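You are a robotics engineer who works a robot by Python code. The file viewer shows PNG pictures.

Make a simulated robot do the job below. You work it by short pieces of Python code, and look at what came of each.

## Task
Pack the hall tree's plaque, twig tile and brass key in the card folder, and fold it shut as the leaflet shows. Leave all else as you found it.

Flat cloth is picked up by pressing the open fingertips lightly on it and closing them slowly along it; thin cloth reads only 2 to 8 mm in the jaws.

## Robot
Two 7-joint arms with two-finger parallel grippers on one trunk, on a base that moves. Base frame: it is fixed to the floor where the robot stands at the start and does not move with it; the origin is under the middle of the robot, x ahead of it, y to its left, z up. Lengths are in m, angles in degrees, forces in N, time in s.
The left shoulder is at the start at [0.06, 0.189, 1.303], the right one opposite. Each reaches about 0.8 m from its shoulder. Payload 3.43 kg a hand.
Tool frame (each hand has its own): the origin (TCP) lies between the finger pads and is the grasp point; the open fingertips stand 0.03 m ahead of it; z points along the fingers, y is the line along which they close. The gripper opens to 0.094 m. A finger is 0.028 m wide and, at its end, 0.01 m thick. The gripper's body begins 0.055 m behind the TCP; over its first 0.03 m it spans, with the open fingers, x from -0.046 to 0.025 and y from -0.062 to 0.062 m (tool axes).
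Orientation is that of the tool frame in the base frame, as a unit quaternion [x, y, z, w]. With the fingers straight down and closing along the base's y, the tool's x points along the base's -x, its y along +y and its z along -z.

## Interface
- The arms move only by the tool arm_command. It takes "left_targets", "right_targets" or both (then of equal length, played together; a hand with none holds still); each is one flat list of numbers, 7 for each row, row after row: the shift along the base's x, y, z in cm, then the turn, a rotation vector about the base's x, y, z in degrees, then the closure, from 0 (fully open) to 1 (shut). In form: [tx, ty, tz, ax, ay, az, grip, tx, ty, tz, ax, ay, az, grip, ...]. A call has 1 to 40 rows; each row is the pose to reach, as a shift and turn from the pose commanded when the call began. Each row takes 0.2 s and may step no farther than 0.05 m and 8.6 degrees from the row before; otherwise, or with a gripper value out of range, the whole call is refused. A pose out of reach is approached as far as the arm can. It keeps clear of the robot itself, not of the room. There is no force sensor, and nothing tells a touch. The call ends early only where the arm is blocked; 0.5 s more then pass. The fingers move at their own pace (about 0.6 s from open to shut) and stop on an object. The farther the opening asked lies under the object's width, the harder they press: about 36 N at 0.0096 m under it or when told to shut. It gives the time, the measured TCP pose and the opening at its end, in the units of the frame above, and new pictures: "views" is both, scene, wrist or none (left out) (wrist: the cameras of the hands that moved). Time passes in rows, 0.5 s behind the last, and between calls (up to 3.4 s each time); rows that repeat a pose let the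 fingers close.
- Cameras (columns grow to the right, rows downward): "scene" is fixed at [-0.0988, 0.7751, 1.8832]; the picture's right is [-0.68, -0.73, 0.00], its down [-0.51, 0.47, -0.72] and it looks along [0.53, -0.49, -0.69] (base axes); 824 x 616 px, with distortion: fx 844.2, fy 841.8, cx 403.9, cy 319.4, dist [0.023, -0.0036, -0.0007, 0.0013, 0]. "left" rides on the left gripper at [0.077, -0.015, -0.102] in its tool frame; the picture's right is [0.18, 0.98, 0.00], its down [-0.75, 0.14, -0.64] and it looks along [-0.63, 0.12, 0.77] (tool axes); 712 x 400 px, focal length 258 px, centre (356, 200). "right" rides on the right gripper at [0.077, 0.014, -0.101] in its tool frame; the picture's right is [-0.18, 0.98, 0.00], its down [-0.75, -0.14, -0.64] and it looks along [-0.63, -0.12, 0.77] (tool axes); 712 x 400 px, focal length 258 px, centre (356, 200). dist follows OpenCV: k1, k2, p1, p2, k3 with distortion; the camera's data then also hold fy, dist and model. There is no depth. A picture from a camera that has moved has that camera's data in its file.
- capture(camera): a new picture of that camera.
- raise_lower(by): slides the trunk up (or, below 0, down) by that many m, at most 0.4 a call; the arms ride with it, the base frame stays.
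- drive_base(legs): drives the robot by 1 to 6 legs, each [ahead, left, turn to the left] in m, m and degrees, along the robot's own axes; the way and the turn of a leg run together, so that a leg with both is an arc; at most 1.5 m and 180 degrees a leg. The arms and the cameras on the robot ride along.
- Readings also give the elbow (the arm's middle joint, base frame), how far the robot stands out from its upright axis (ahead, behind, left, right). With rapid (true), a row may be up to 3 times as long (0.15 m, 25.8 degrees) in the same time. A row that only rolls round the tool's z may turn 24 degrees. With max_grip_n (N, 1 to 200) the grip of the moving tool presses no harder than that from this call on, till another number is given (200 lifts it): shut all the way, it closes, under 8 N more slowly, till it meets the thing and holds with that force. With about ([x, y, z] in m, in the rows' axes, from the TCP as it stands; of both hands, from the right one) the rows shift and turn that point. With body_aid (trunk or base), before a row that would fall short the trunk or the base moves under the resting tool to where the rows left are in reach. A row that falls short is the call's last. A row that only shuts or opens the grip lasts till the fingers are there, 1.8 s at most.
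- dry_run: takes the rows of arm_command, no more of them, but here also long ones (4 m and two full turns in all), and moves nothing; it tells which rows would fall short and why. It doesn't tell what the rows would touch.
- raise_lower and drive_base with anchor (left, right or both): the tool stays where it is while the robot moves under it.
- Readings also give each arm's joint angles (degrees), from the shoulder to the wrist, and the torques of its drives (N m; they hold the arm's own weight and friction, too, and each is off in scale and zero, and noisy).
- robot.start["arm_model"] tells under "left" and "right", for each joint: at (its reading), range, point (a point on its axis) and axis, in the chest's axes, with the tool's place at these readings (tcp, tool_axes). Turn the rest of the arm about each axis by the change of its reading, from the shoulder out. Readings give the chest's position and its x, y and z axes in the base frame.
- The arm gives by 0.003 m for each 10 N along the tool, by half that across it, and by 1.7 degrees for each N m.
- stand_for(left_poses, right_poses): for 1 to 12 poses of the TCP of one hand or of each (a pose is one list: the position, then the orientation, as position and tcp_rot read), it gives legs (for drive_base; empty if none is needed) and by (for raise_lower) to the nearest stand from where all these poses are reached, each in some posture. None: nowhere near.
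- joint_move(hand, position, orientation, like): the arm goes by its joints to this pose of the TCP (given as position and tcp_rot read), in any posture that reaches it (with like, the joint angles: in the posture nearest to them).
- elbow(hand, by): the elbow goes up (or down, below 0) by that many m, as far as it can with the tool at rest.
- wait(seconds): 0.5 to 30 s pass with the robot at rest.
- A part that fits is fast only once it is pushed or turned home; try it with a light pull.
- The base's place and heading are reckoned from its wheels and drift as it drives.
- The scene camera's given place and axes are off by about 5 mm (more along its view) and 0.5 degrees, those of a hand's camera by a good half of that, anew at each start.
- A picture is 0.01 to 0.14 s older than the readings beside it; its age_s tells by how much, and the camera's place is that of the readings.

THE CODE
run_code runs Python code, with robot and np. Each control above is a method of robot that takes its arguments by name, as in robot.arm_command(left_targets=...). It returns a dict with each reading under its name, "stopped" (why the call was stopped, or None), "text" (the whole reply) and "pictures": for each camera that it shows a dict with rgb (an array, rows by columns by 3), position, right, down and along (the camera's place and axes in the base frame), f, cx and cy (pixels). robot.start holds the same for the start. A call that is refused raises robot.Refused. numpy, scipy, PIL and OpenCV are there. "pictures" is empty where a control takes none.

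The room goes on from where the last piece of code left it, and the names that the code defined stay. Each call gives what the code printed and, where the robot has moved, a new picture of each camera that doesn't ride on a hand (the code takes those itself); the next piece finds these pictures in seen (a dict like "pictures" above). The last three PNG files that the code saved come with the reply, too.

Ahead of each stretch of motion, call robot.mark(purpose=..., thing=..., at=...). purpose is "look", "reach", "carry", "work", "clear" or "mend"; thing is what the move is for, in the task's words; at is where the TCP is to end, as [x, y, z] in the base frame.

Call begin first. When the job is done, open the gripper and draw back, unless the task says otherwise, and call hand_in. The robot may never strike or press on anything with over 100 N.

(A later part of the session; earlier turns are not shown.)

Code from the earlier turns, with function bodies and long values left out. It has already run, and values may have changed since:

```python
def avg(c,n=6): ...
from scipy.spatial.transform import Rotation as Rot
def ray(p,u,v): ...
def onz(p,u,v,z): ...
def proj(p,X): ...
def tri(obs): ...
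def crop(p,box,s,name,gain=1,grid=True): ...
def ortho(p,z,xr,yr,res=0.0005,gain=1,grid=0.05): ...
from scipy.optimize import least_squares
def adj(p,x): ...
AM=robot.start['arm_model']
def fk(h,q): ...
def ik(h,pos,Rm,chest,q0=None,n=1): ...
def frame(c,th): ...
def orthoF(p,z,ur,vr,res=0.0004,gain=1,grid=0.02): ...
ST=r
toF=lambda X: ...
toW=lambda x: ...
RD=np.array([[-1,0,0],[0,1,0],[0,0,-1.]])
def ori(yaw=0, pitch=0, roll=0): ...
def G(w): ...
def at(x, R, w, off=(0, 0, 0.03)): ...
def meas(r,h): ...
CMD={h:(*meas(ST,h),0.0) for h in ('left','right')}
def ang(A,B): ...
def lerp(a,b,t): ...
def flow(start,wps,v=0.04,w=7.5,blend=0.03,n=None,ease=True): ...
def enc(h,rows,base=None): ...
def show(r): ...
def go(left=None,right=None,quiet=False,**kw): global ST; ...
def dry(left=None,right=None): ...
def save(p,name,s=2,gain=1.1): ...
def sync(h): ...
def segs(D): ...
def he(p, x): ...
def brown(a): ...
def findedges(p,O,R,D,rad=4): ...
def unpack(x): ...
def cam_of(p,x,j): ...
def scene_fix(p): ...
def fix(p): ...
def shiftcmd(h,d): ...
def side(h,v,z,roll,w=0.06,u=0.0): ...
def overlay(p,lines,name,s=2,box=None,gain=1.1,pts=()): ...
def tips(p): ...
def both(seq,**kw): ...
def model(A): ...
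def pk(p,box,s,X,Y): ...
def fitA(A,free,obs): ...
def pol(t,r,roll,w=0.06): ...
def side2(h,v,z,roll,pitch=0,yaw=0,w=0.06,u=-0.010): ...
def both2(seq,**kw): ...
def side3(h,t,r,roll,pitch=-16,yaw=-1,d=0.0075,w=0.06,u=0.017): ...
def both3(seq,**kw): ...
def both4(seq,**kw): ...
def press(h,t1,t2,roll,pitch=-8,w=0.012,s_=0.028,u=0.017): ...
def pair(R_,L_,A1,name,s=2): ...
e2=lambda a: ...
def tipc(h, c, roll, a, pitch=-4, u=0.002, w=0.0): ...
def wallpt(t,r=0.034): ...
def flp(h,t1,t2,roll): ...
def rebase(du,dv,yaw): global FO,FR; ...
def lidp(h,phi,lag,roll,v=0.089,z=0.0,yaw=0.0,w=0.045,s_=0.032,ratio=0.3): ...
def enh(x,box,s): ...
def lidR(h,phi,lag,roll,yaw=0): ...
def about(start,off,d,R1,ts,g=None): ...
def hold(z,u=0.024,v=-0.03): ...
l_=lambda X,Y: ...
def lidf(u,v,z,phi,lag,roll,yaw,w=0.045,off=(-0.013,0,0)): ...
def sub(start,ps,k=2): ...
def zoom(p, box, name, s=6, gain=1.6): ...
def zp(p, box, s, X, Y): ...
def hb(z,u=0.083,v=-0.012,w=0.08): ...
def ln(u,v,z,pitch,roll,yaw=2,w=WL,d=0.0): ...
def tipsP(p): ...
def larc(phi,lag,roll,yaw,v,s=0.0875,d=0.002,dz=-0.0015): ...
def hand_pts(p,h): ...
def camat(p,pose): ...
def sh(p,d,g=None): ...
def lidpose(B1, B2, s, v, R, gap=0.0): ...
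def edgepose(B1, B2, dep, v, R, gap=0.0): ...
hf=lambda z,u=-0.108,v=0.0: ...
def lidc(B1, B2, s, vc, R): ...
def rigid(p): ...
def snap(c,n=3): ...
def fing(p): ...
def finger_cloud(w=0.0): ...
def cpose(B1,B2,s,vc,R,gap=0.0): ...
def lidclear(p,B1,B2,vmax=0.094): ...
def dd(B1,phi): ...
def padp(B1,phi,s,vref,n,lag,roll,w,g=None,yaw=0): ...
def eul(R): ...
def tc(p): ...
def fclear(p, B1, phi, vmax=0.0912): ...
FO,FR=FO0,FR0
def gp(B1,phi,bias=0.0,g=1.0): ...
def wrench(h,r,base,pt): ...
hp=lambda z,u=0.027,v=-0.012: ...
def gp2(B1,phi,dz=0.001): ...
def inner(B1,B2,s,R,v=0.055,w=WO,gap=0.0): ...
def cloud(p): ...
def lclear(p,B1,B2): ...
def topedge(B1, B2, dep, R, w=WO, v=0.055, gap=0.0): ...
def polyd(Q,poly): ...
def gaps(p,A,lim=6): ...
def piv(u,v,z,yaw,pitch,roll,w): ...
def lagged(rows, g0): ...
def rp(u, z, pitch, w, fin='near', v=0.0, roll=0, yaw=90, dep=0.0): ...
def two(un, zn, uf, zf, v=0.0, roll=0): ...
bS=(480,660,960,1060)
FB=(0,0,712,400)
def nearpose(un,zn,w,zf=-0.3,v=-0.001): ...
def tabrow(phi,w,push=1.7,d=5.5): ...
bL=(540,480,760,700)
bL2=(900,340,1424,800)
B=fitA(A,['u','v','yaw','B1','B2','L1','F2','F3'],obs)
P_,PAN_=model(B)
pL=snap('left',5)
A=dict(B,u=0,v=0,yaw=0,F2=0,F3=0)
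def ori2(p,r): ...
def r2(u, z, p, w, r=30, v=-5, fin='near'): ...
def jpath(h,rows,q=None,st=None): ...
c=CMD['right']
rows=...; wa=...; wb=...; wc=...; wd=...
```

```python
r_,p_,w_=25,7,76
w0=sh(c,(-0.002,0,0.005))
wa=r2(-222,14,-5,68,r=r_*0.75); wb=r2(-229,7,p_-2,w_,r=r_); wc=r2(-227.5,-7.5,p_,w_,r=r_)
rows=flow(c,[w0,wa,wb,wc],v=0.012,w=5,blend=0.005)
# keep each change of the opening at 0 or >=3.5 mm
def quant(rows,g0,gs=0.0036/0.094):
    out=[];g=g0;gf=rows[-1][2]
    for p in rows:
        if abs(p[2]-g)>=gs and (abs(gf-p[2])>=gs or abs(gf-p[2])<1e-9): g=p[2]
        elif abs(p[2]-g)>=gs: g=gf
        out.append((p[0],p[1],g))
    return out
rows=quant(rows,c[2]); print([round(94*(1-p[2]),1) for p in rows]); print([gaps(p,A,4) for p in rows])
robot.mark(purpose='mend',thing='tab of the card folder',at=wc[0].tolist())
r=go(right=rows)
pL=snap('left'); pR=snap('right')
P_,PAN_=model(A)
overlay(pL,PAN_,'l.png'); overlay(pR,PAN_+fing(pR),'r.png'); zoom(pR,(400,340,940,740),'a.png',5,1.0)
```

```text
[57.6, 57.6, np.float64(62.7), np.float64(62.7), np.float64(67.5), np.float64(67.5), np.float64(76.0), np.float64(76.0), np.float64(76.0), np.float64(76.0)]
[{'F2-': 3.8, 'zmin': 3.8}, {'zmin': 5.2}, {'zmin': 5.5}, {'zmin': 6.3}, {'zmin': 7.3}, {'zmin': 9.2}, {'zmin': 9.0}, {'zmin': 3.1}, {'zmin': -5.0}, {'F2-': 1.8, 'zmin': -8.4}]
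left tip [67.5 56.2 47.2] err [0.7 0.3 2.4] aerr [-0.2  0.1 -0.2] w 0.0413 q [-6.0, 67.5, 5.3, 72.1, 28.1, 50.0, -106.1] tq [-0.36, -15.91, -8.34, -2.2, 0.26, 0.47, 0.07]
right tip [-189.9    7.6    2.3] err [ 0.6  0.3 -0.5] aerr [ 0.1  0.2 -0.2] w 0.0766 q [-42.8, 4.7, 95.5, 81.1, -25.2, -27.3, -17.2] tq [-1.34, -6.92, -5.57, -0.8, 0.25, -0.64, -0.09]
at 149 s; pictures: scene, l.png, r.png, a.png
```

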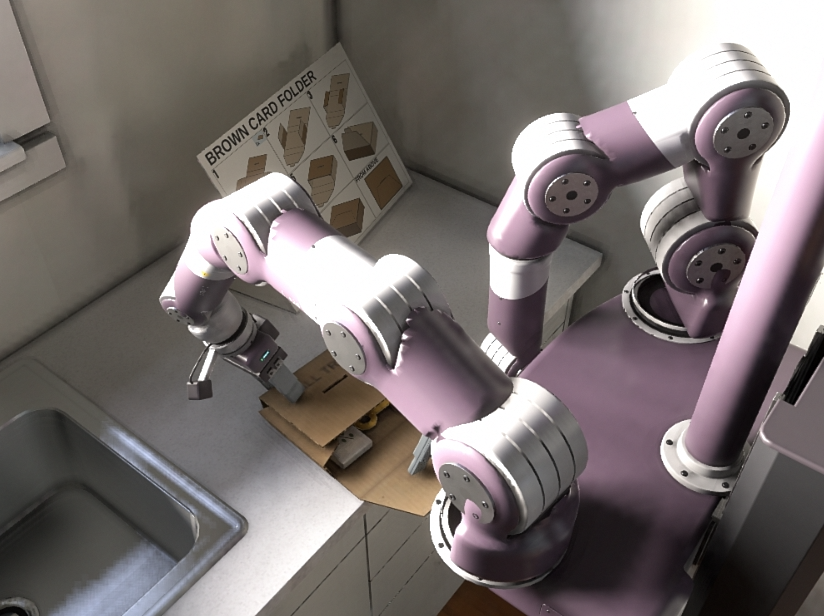

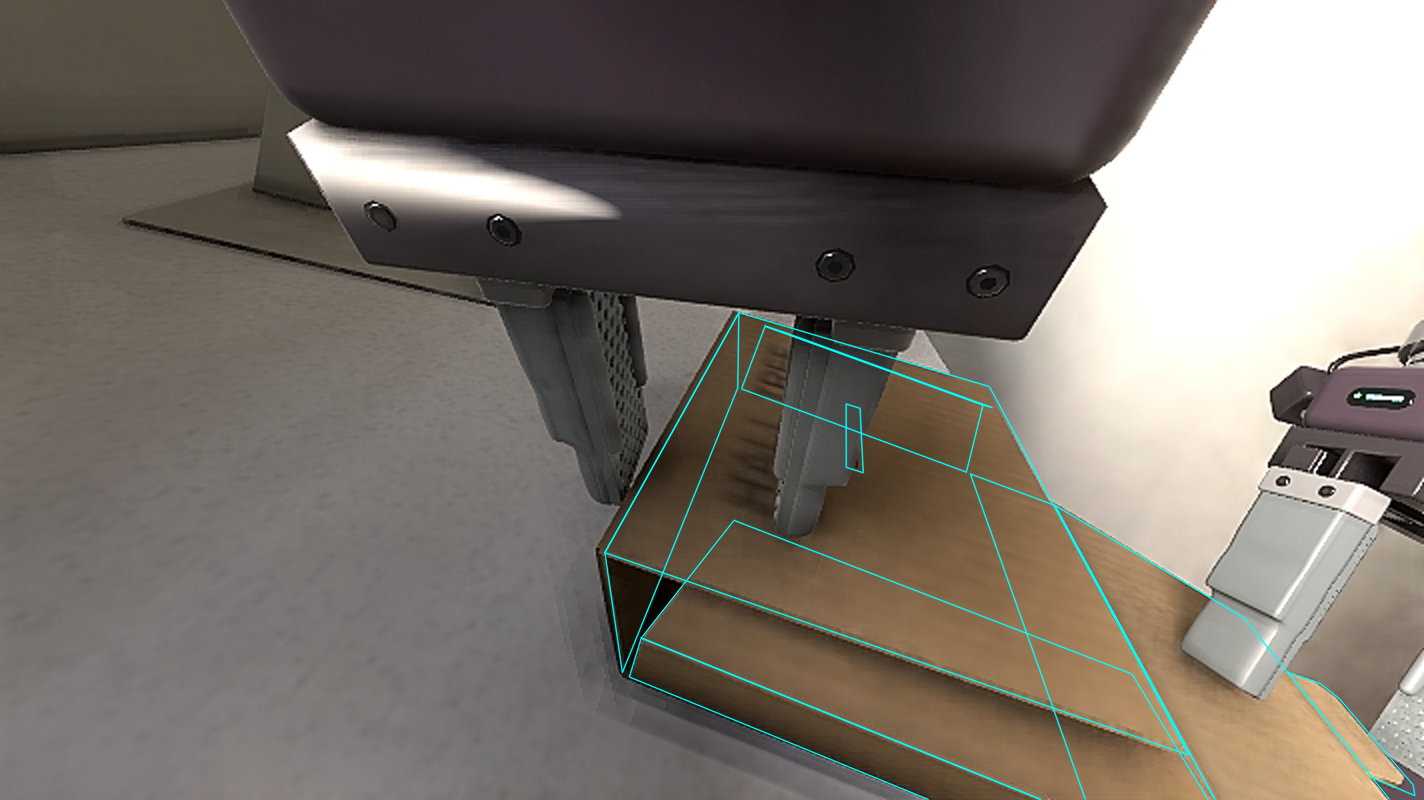

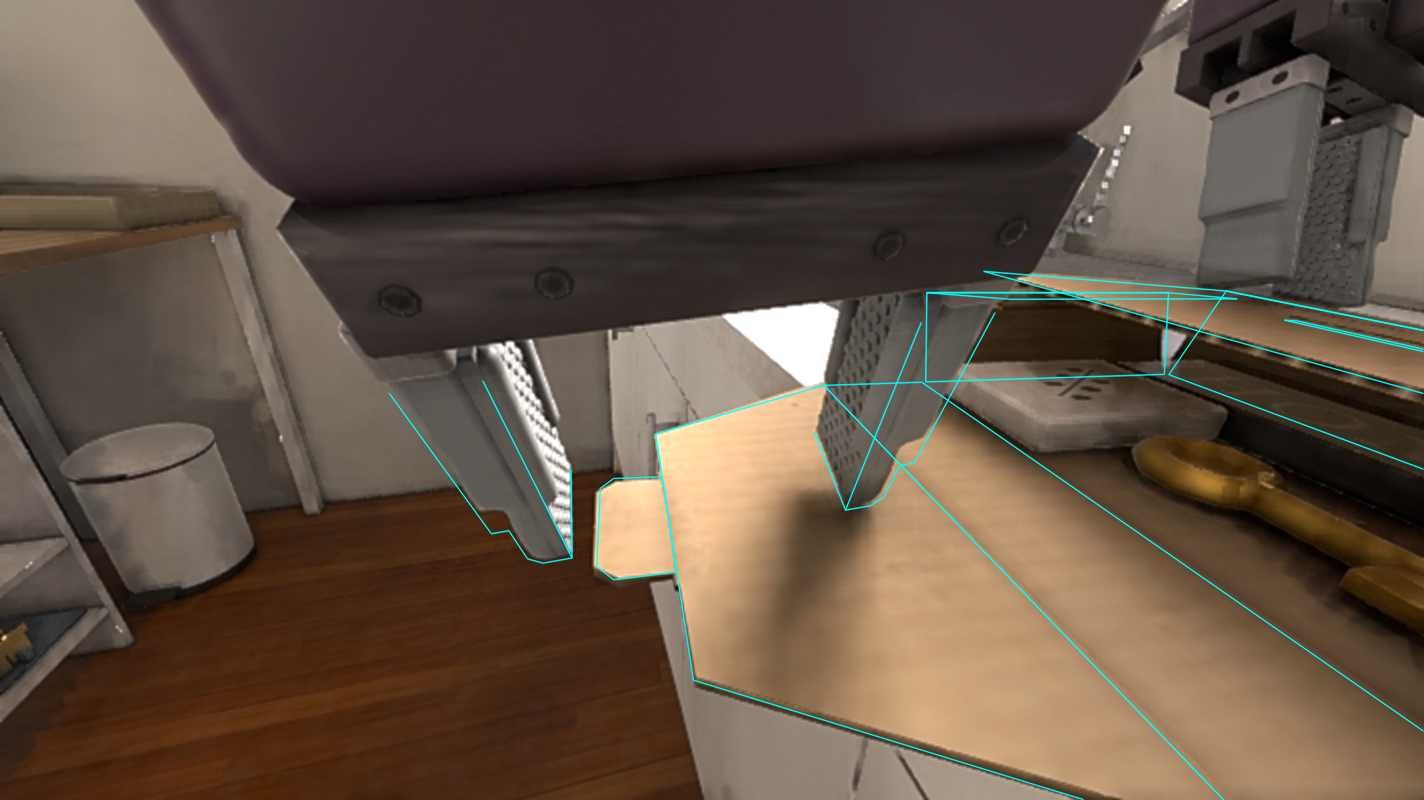

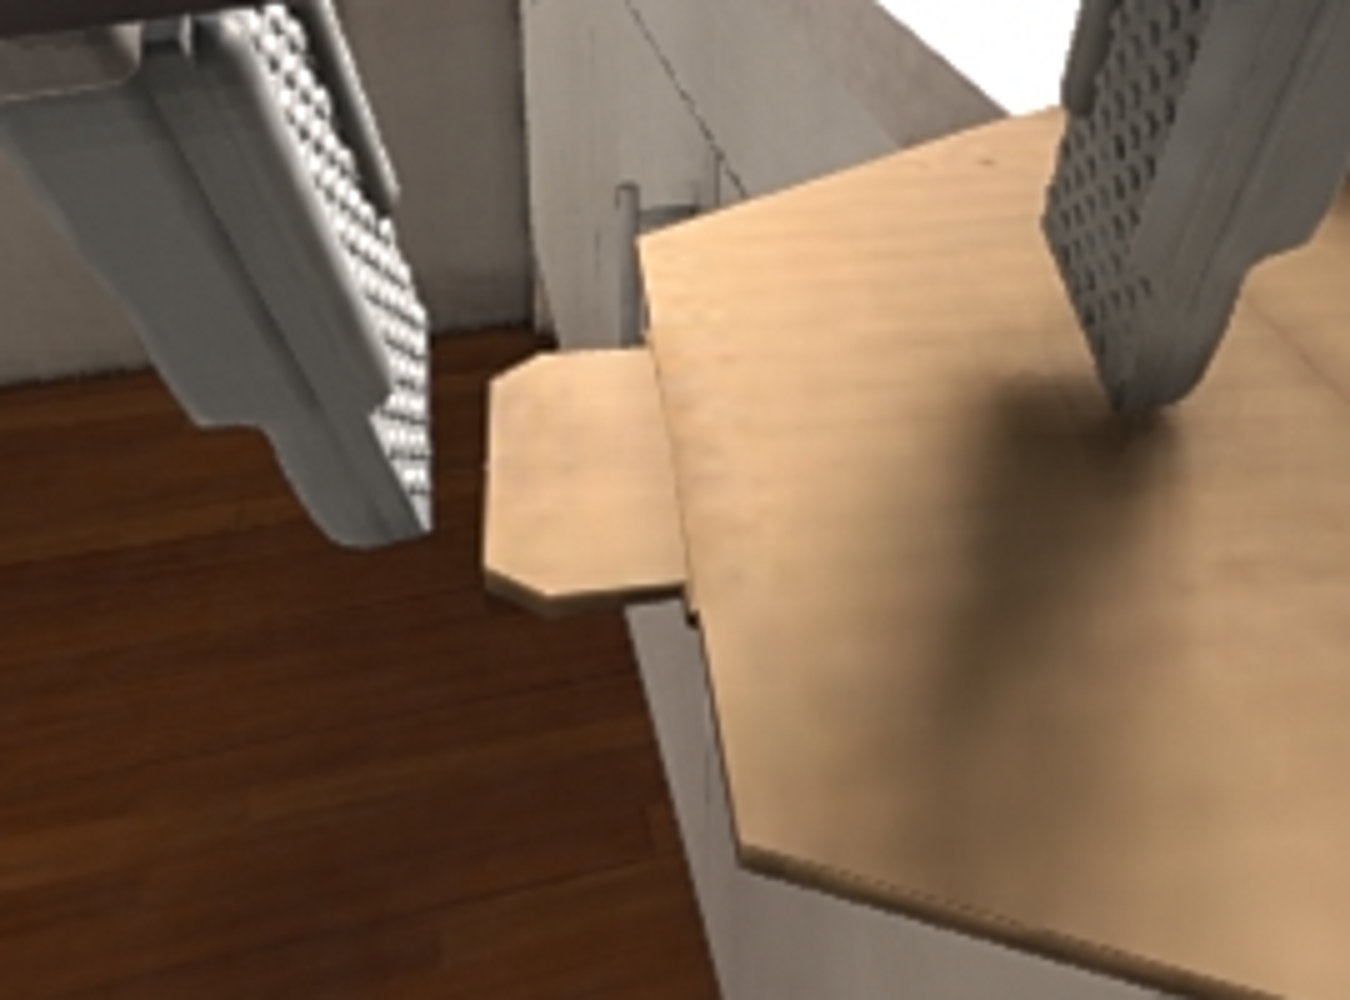

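```python
def np2(un,zn,w,zf=1.0,r=25,v=-5):
    p=0
    for k in range(5):
        zi=zf+max(0,-7.5*np.sin(np.radians(p))); p=np.degrees(np.arcsin((zi-zn)/w))
    return r2(un,zn,p,w,r,v),p
def tab2(phi,w,push=6,d=6.5,zf=1.0,v=-4):
    f=np.radians(phi); C=np.array([-201.1-19*np.cos(f)+push,-1+19*np.sin(f)]); p=0
    for k in range(6):
        un,zn=C+d*np.array([np.sin(np.radians(p)),-np.cos(np.radians(p))]); ps,p=np2(un,zn,w,zf,v=v)
    print(phi,round(un,1),round(zn,1),round(p,1),'far u',round(un+w*np.cos(np.radians(p)),1))
    return ps
c=CMD['right']
rows=[r2(-222,-7.5,7,76,25),r2(-217.5,-7.5,7,76,25),tab2(0,76,5,zf=1.7),tab2(9,76),tab2(19,76),tab2(30,76),tab2(42,72.4),tab2(54,68.8),tab2(66,65.2)]
rows=lagged(rows,c[2])
robot.mark(purpose='work',thing='tab of the card folder',at=rows[-1][0].tolist())
r=go(right=rows)
pL=snap('left'); pR=snap('right')
P_,PAN_=model(dict(A,F3=66,u=4))
overlay(pL,PAN_,'l.png'); overlay(pR,PAN_+fing(pR),'r.png'); zoom(pR,(400,340,940,740),'a.png',5,1.0)
```

```text
0 -214.3 -7.5 6.9 far u -138.9
9 -213.4 -4.5 4.2 far u -137.6
19 -212.9 -1.3 1.7 far u -136.9
30 -211.6 2.0 -0.7 far u -135.6
42 -209.6 5.2 -3.0 far u -137.3
54 -206.9 7.9 -5.2 far u -138.3
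66 -203.6 9.9 -7.0 far u -138.9
left tip [67.2 56.1 47.2] err [0.4 0.2 2.4] aerr [-0.2  0.1 -0.2] w 0.0413 q [-6.0, 65.8, 8.8, 70.1, 28.1, 50.2, -105.9] tq [-0.68, -15.53, -8.23, -2.22, 0.2, 0.44, 0.04]
right tip [-171.3    7.6   11.8] err [-0.6 -0.7  0.2] aerr [0.1 0.1 0.1] w 0.0648 q [-30.3, 26.2, 64.3, 93.2, -61.6, -27.5, 8.8] tq [-1.24, -8.92, -5.56, -0.85, 0.15, -0.6, -0.05]
at 151 s; pictures: scene, l.png, r.png, a.png
```

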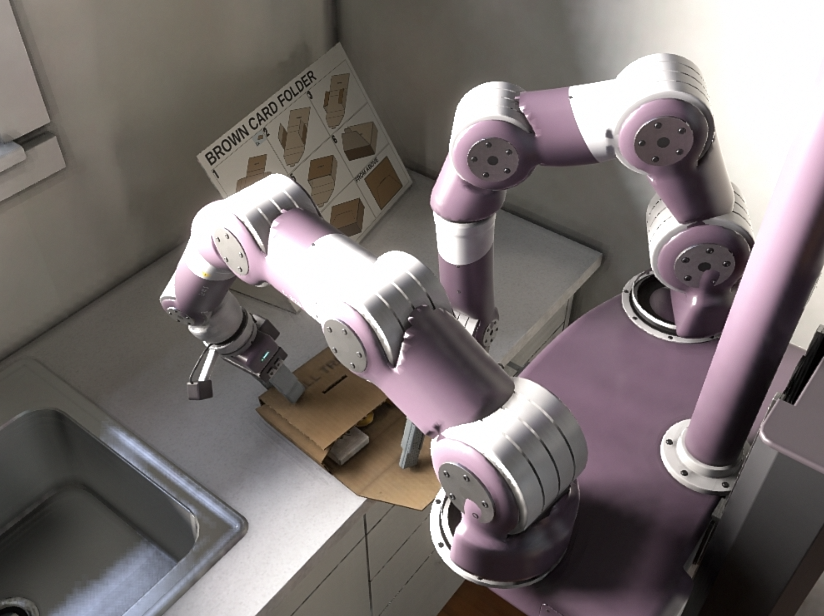

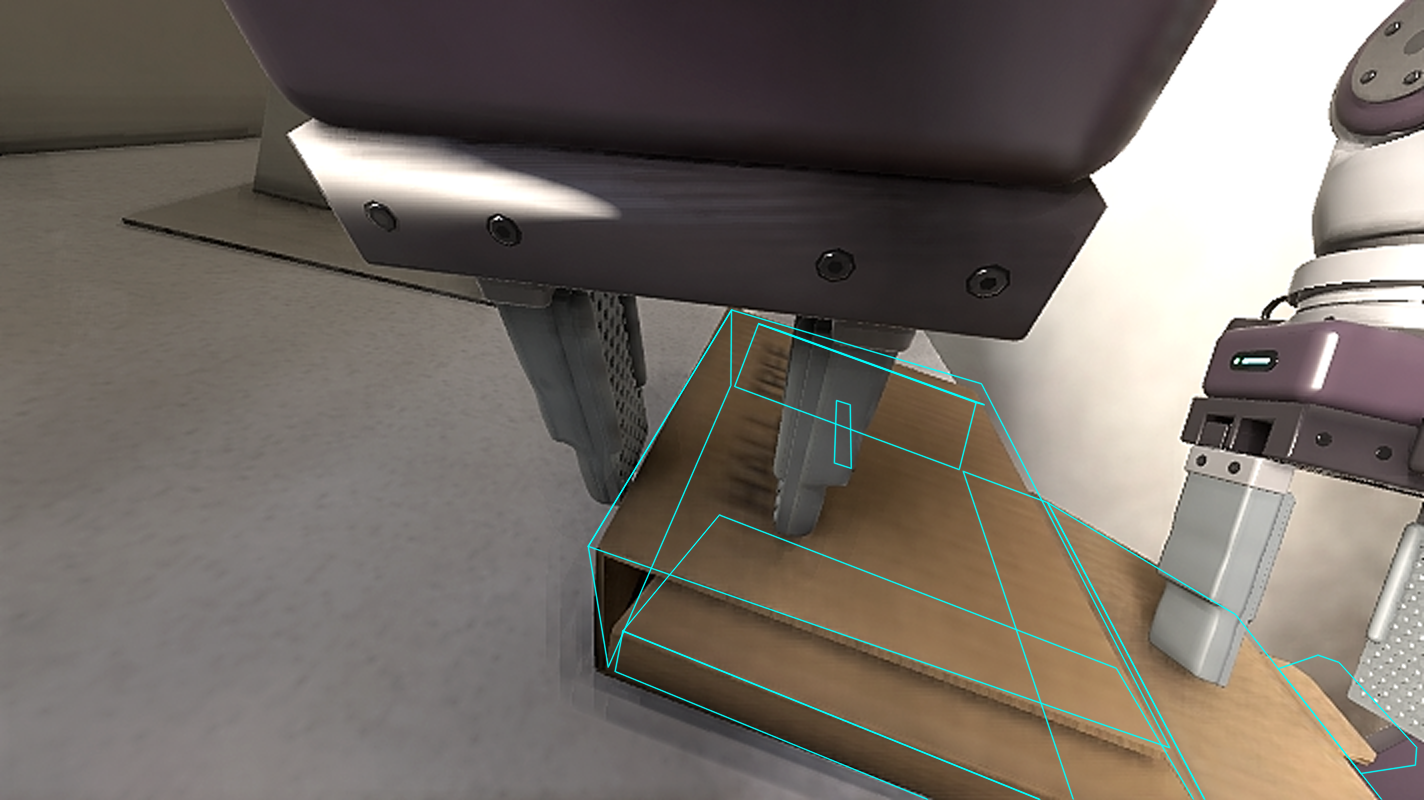

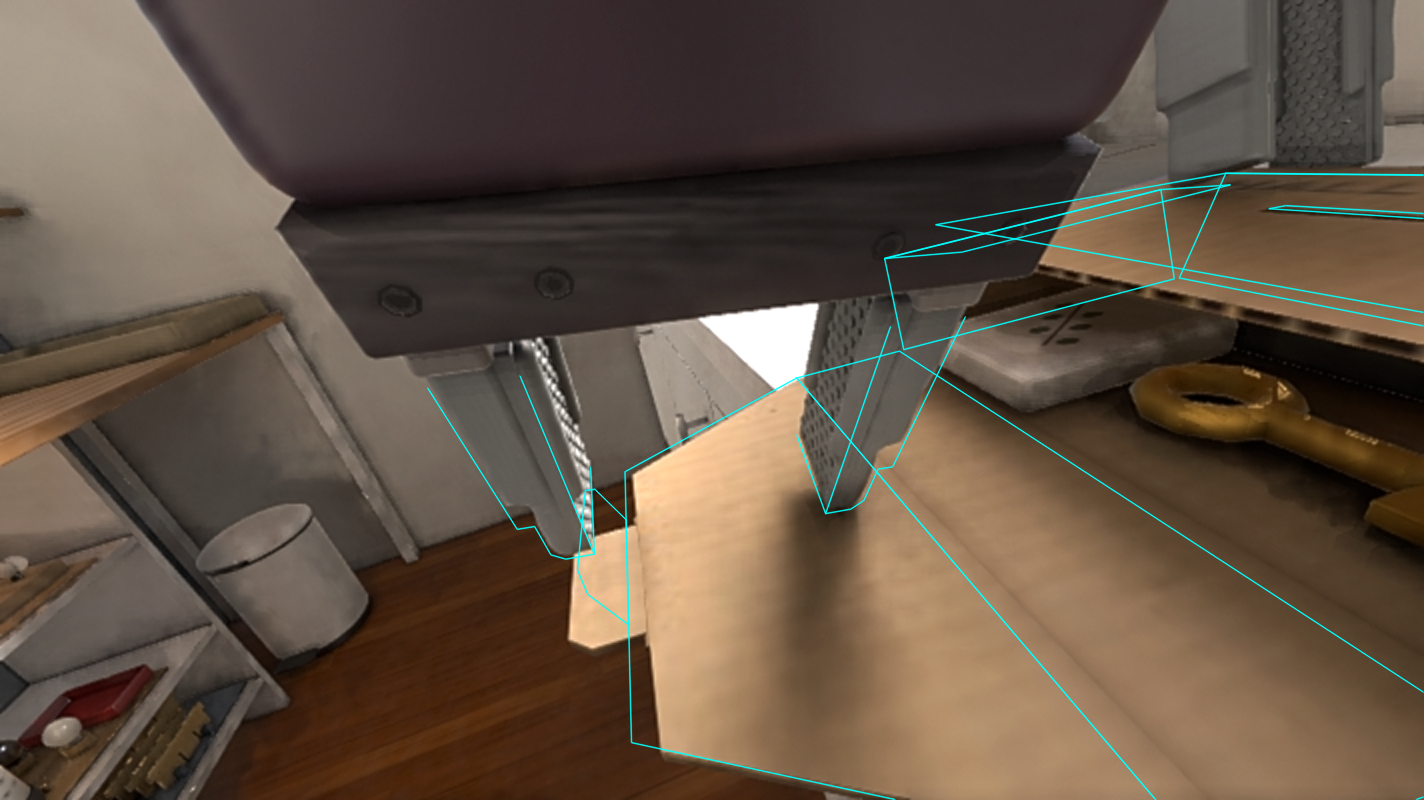

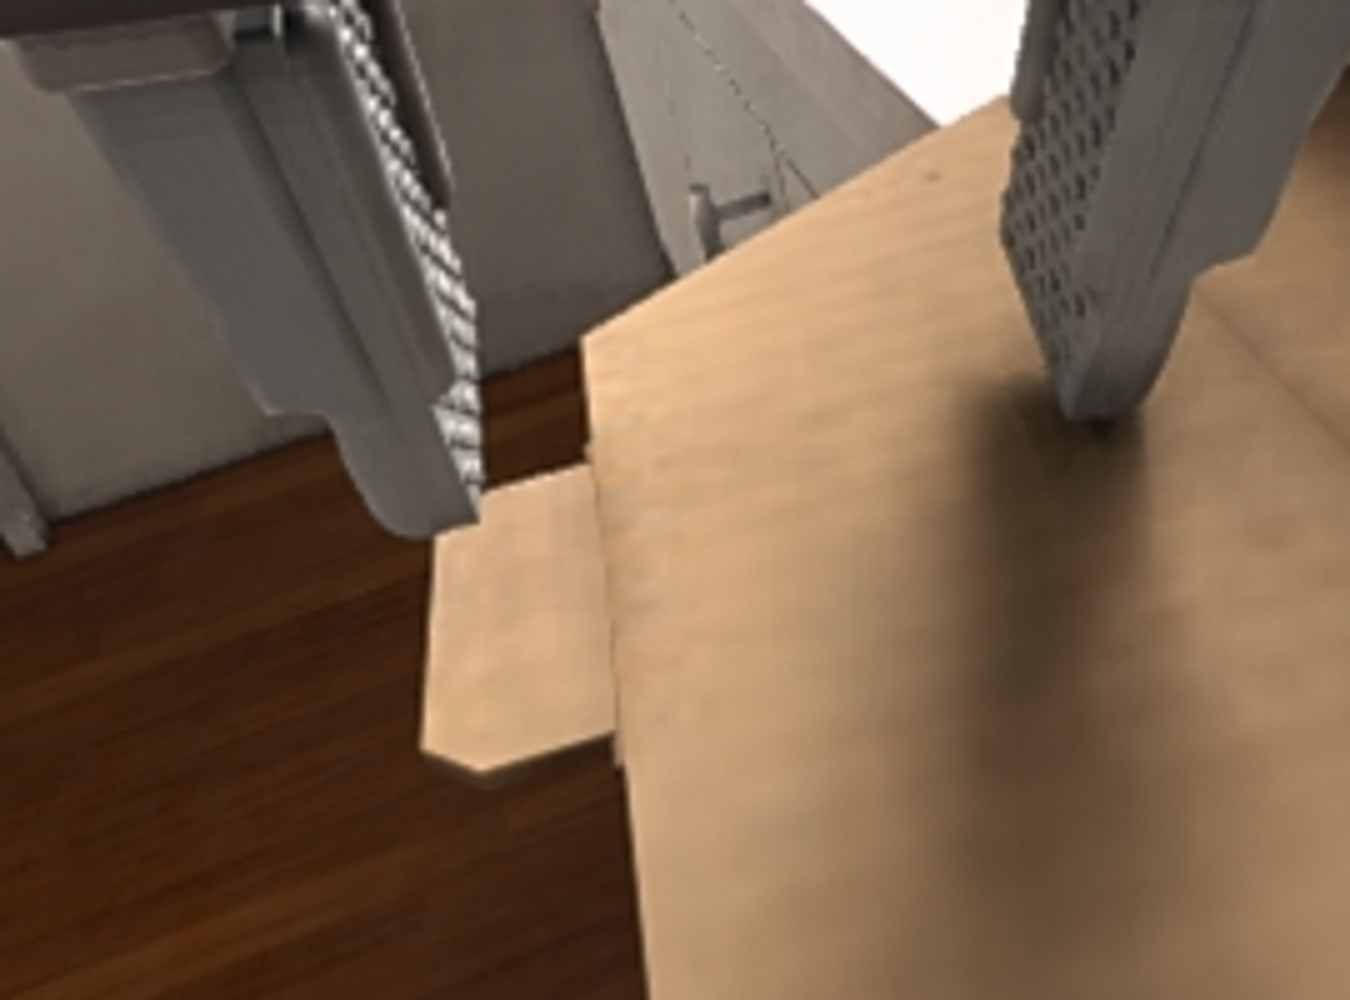

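```python
pS=snap('scene'); zoom(pS,bS,'c.png',5,1.4)
zoom(pL,bL,'b.png',8,2.2); zoom(pL,bL2,'a.png',5,1.3)
def onz(o,z):
    q=fix(o[0]); 
    f=lambda x: proj(q,toW([x[0],x[1],z]))[0]-o[1:]
    return (least_squares(f,[-0.1,0.05]).x*1000).round(1)
bR=(400,340,940,740)
print([onz(x,-0.002) for x in(zp(pR,bR,5,805,2),zp(pR,bR,5,940,125))])
```

```text
[array([-137.5,  167. ]), array([-127.7,   86.5])]
at 151 s; pictures: c.png, b.png, a.png
```

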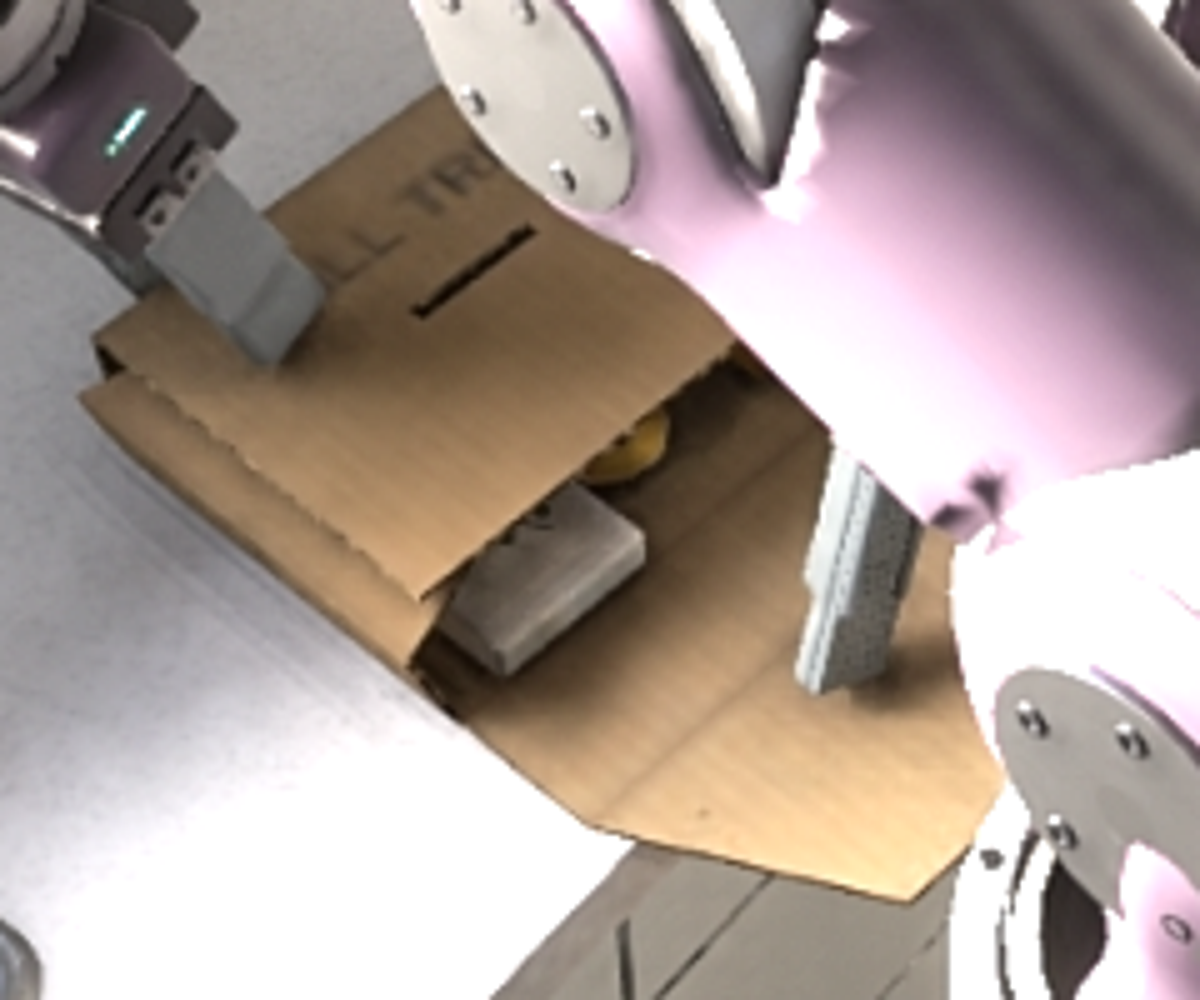

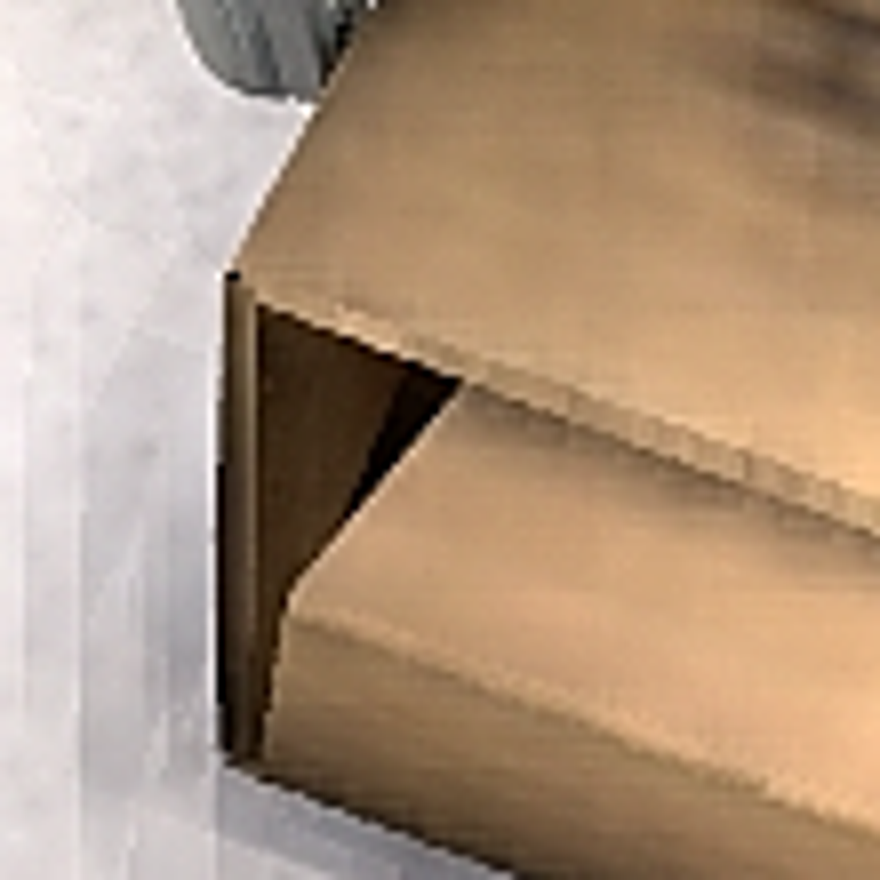

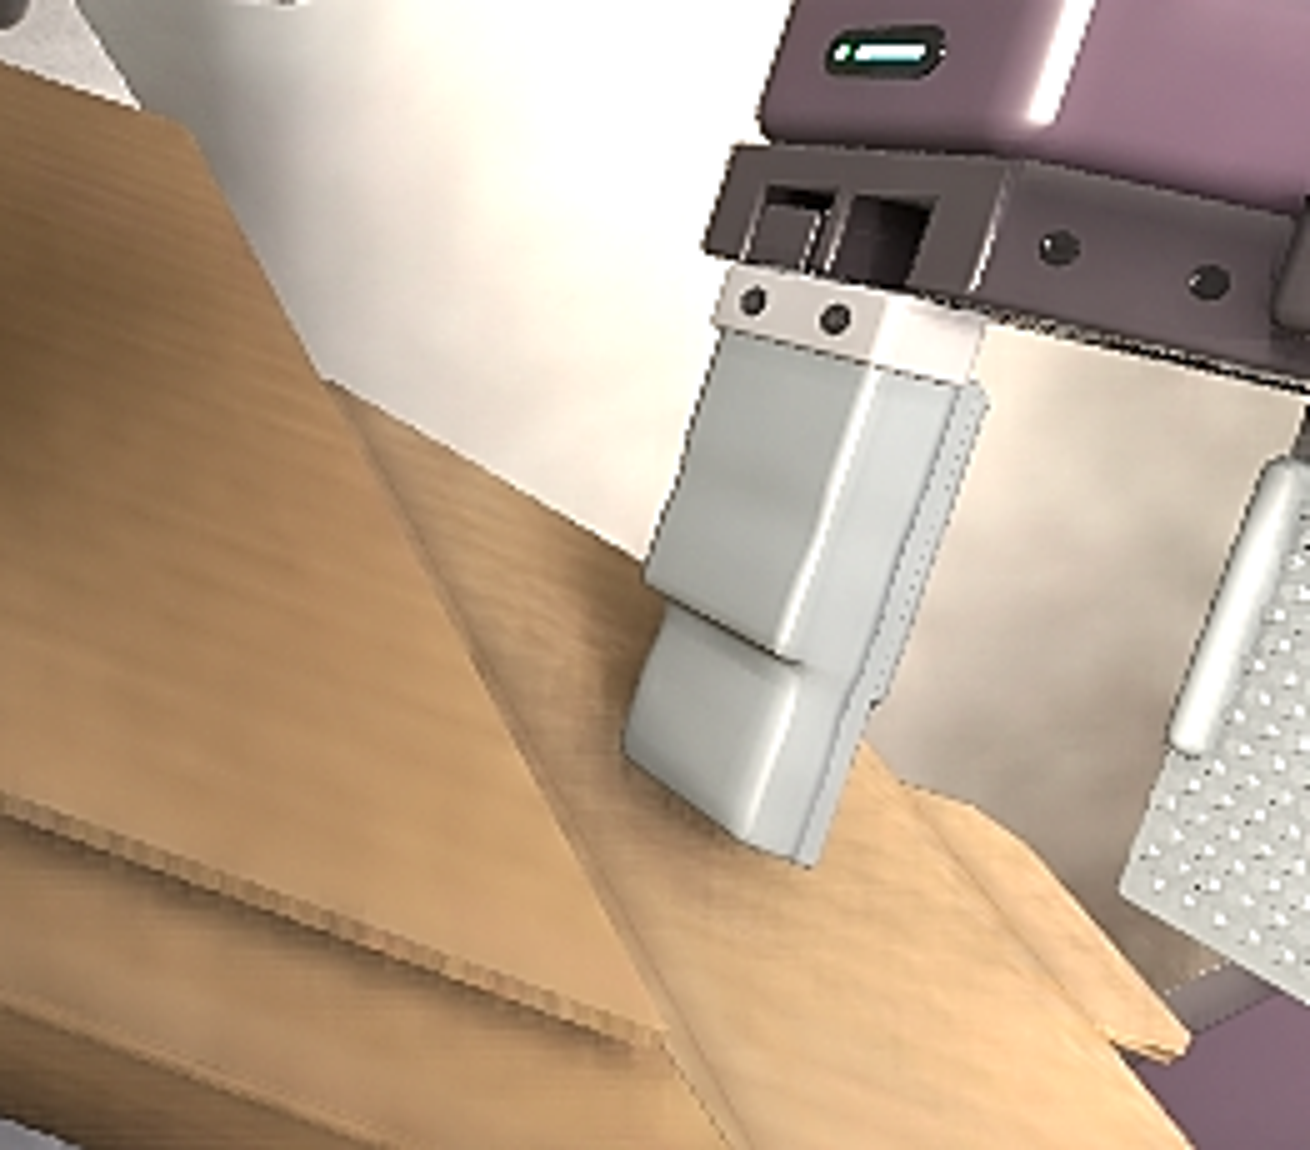

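```python
obs=[('F2l',zp(pR,bR,5,582,340)),('F2r',pk(pR,FB,2,663,752)),('T2r',zp(pR,bR,5,421,752)),('T1r',zp(pR,bR,5,480,778)),
('B0l',zp(pL,bL,8,238,765)),('B1l',zp(pL,bL,8,240,285)),('L1b',zp(pL,bL,8,290,612)),('B2r',zp(pL,bL2,5,186,125)),('B2l',zp(pL,bL2,5,667,1038)),
('F1l',zp(pS,bS,5,590,825)),('F2l',zp(pS,bS,5,910,901)),('B2l',zp(pS,bS,5,421,599)),('B1l',zp(pS,bS,5,95,341)),('L1b',zp(pS,bS,5,78,398)),('L1f',zp(pS,bS,5,407,668))]
B=fitA(A,['u','v','yaw','B1','B2','L1','F2','F3'],obs)
rebase(B['u'],B['v'],B['yaw']); A=dict(B,u=0,v=0,yaw=0,F2=0,F3=0)
print('edge',[onz(x,-0.002) for x in(zp(pR,bR,5,805,2),zp(pR,bR,5,940,125),zp(pS,bS,5,635,845),zp(pS,bS,5,490,998))])
print(FO,np.degrees(np.arctan2(FR[1,0],FR[0,0])))
cl=CMD['left']; c=CMD['right']; print(tipsP(cl).round(1),eul(cl[1])); print(tipsP(c).round(1))
dry(left=[sh(cl,(0.01*k,0,0)) for k in range(1,6)])
jpath('left',[sh(cl,(0.01*k,0,0)) for k in range(1,6)])
```

```text
{'u': 8.9, 'v': -0.2, 'yaw': 1.6, 'B1': 81.1, 'B2': 98.0, 'L1': 70.8, 'F2': 1.7, 'F3': -1.8} res [-0.1  1.9  0.6 -1.6 -1.6  0.4  2.3 -0.6  0.8  1.  -0.3 -1.3  0.3 -0.
  0.3  0.4 -0.  -0.5 -0.9  0.4 -0.5  0.2 -0.7 -0.8 -0.8 -0.7 -0.4 -0.5
 -0.3 -0.8]
edge [array([-141.7,  171.2]), array([-134.2,   90.5]), array([-133.7,   85.7]), array([-139.1,  145.1])]
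[0.55271406 0.29629881 0.9127    ] 4.3439824887303615
[[40.9 40.9 53.9]
 [33.6 40.7 55.5]
 [80.9 42.  45.1]
 [88.2 42.2 43.5]
 [38.1 67.  44.3]
 [30.7 66.8 45.9]
 [78.1 68.2 35.6]
 [85.4 68.4 34. ]] [-84. -11. -21.]
[[-1.457e+02  2.520e+01  1.350e+01]
 [-1.383e+02  2.500e+01  1.250e+01]
 [-2.104e+02  2.700e+01  2.140e+01]
 [-2.179e+02  2.720e+01  2.240e+01]
 [-1.479e+02 -1.000e-01  1.700e+00]
 [-1.405e+02 -3.000e-01  8.000e-01]
 [-2.126e+02  1.700e+00  9.700e+00]
 [-2.200e+02  1.900e+00  1.060e+01]]
left hand would fall short: row 4, 5 (row 4: joint 6 at its end (1 is at the shoulder); short by 0.012 m and 0.0 degrees; another posture of the arm reaches the last pose; with body_aid the robot looks for a place from which the rows are in reach)
[69.5 54.5 44.7] 0.0 [  -6.   69.    7.   67.   27.   52. -105.]
[79.5 54.5 44.7] 0.0 [  -6.   72.    3.   66.   26.   54. -103.]
[89.5 54.5 44.7] 0.3 [  -6.   80.  -12.   71.   26.   54. -103.]
[99.5 54.5 44.7] 0.72 [  -6.   81.  -12.   70.   26.   54. -102.]
[109.5  54.5  44.7] 1.15 [  -6.   82.  -12.   68.   26.   54. -102.]
at 151 s; pictures: scene
```

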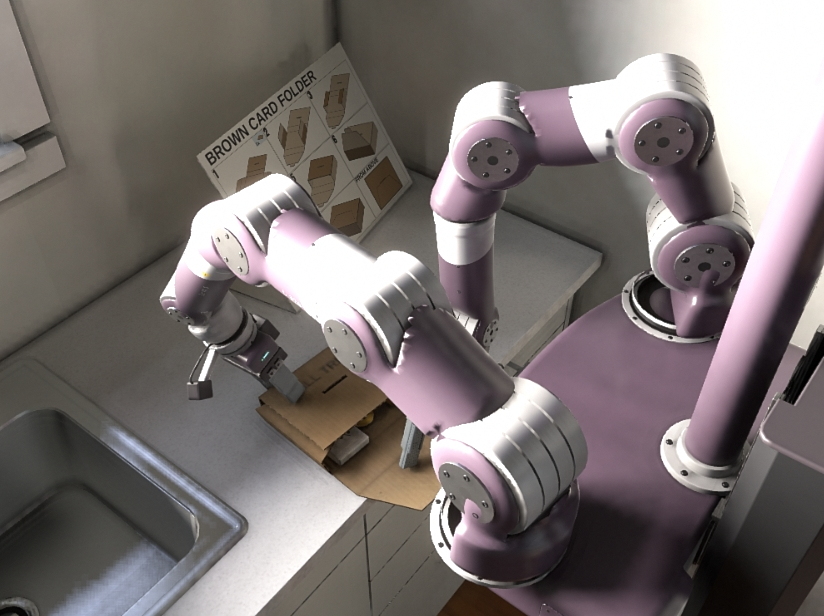

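```python
def about(p,pt,Rw,d=(0,0,0)):
    return (pt+Rw@(p[0]-pt)+FR@np.array(d,float),Rw@p[1],p[2])
wl=0.094*(1-cl[2]); corner=cl[0]+cl[1]@np.array([0.0135,-wl/2,0.03]); print(toF(corner))
Rw=FR@Rot.from_euler('xy',[2,-2],degrees=True).as_matrix()@FR.T
lf=about(cl,corner,Rw,(0.020,0,0)); print(eul(lf[1]),tipsP(lf).round(1))
a1=r2(-222,12,-2,72,25,-4); a2=r2(-228,4,3,80,25,-4); a3=r2(-227,-8,7.2,80,25,-4); a4=r2(-192.3,-8,7.2,80,25,-4)
R1=[lerp(c,a1,.5),a1,a2,lerp(a2,a3,.6),a3]
R1=[(p[0],p[1],G(w/1000)) for p,w in zip(R1,(69,73,80,80,80))]
us=[-223,-219,-215,-211,-207,-203,-199,-195.5,-193.3,-192.3]
R2=[r2(u,-8,7.2,80,25,-4) for u in us]
L2=[lerp(cl,lf,np.clip((u+213.3)/21,0,1)) for u in us]
print([gaps(p,A,4) for p in R1])
dry(left=[cl]*len(R1)+L2,right=R1+R2)
jpath('left',L2[3::2])
```

```text
[0.03810323 0.06657138 0.0445    ]
[-85.  -9. -19.] [[ 60.6  40.5  53. ]
 [ 53.2  40.3  54.4]
 [100.9  42.   45.7]
 [108.3  42.2  44.4]
 [ 58.1  67.   44.3]
 [ 50.7  66.8  45.7]
 [ 98.4  68.5  37. ]
 [105.7  68.7  35.7]]
[{'zmin': 5.0}, {'zmin': 9.2}, {'zmin': 3.6}, {'zmin': -3.9}, {'F2-': 2.0, 'zmin': -8.9}]
every row is in reach
[61.7 54.5 44.7] 0.0 [  -6.   67.    8.   69.   28.   50. -106.]
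[69.3 54.5 44.9] 0.0 [  -6.   67.    8.   68.   27.   50. -104.]
[76.4 54.5 45. ] 0.0 [  -6.   68.    7.   67.   26.   50. -103.]
[79.5 54.5 45. ] 0.0 [  -7.   68.    7.   66.   25.   50. -103.]
at 151 s; pictures: scene
```

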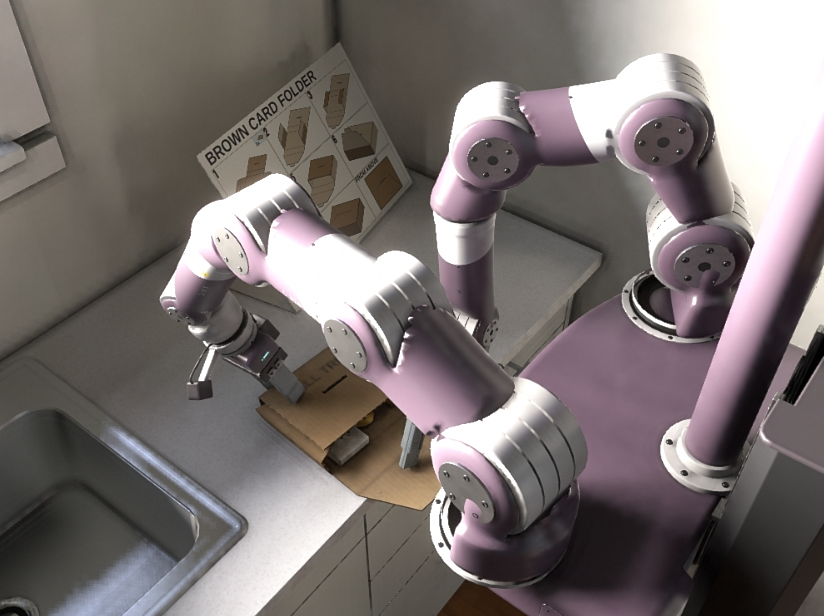

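```python
robot.mark(purpose='mend',thing='card folder',at=R2[-1][0].tolist())
r=go(left=[cl]*len(R1)+L2,right=R1+R2)
pL=snap('left'); pR=snap('right'); pS=snap('scene')
P_,PAN_=model(dict(A,u=27,B1=89,B2=91))
overlay(pL,PAN_,'l.png'); overlay(pR,PAN_+fing(pR),'r.png'); zoom(pR,(400,340,940,740),'a.png',5,1.0)
```

```text
left tip [78.4 54.6 46.4] err [-1.1  0.1  1.4] aerr [-0.1 -0.1 -0.2] w 0.0417 q [-6.8, 67.5, 7.3, 66.8, 25.4, 50.0, -102.9] tq [-0.76, -15.02, -7.78, -1.67, 0.18, 0.82, 0.06]
right tip [-154.6    7.     3.7] err [-1.  -1.3  1.1] aerr [0.1 0.5 0.2] w 0.0805 q [-32.7, 16.7, 80.9, 84.7, -35.7, -27.8, -18.9] tq [-0.04, -9.63, -7.79, -3.13, 0.59, -1.06, -0.06]
at 155 s; pictures: scene, l.png, r.png, a.png
```

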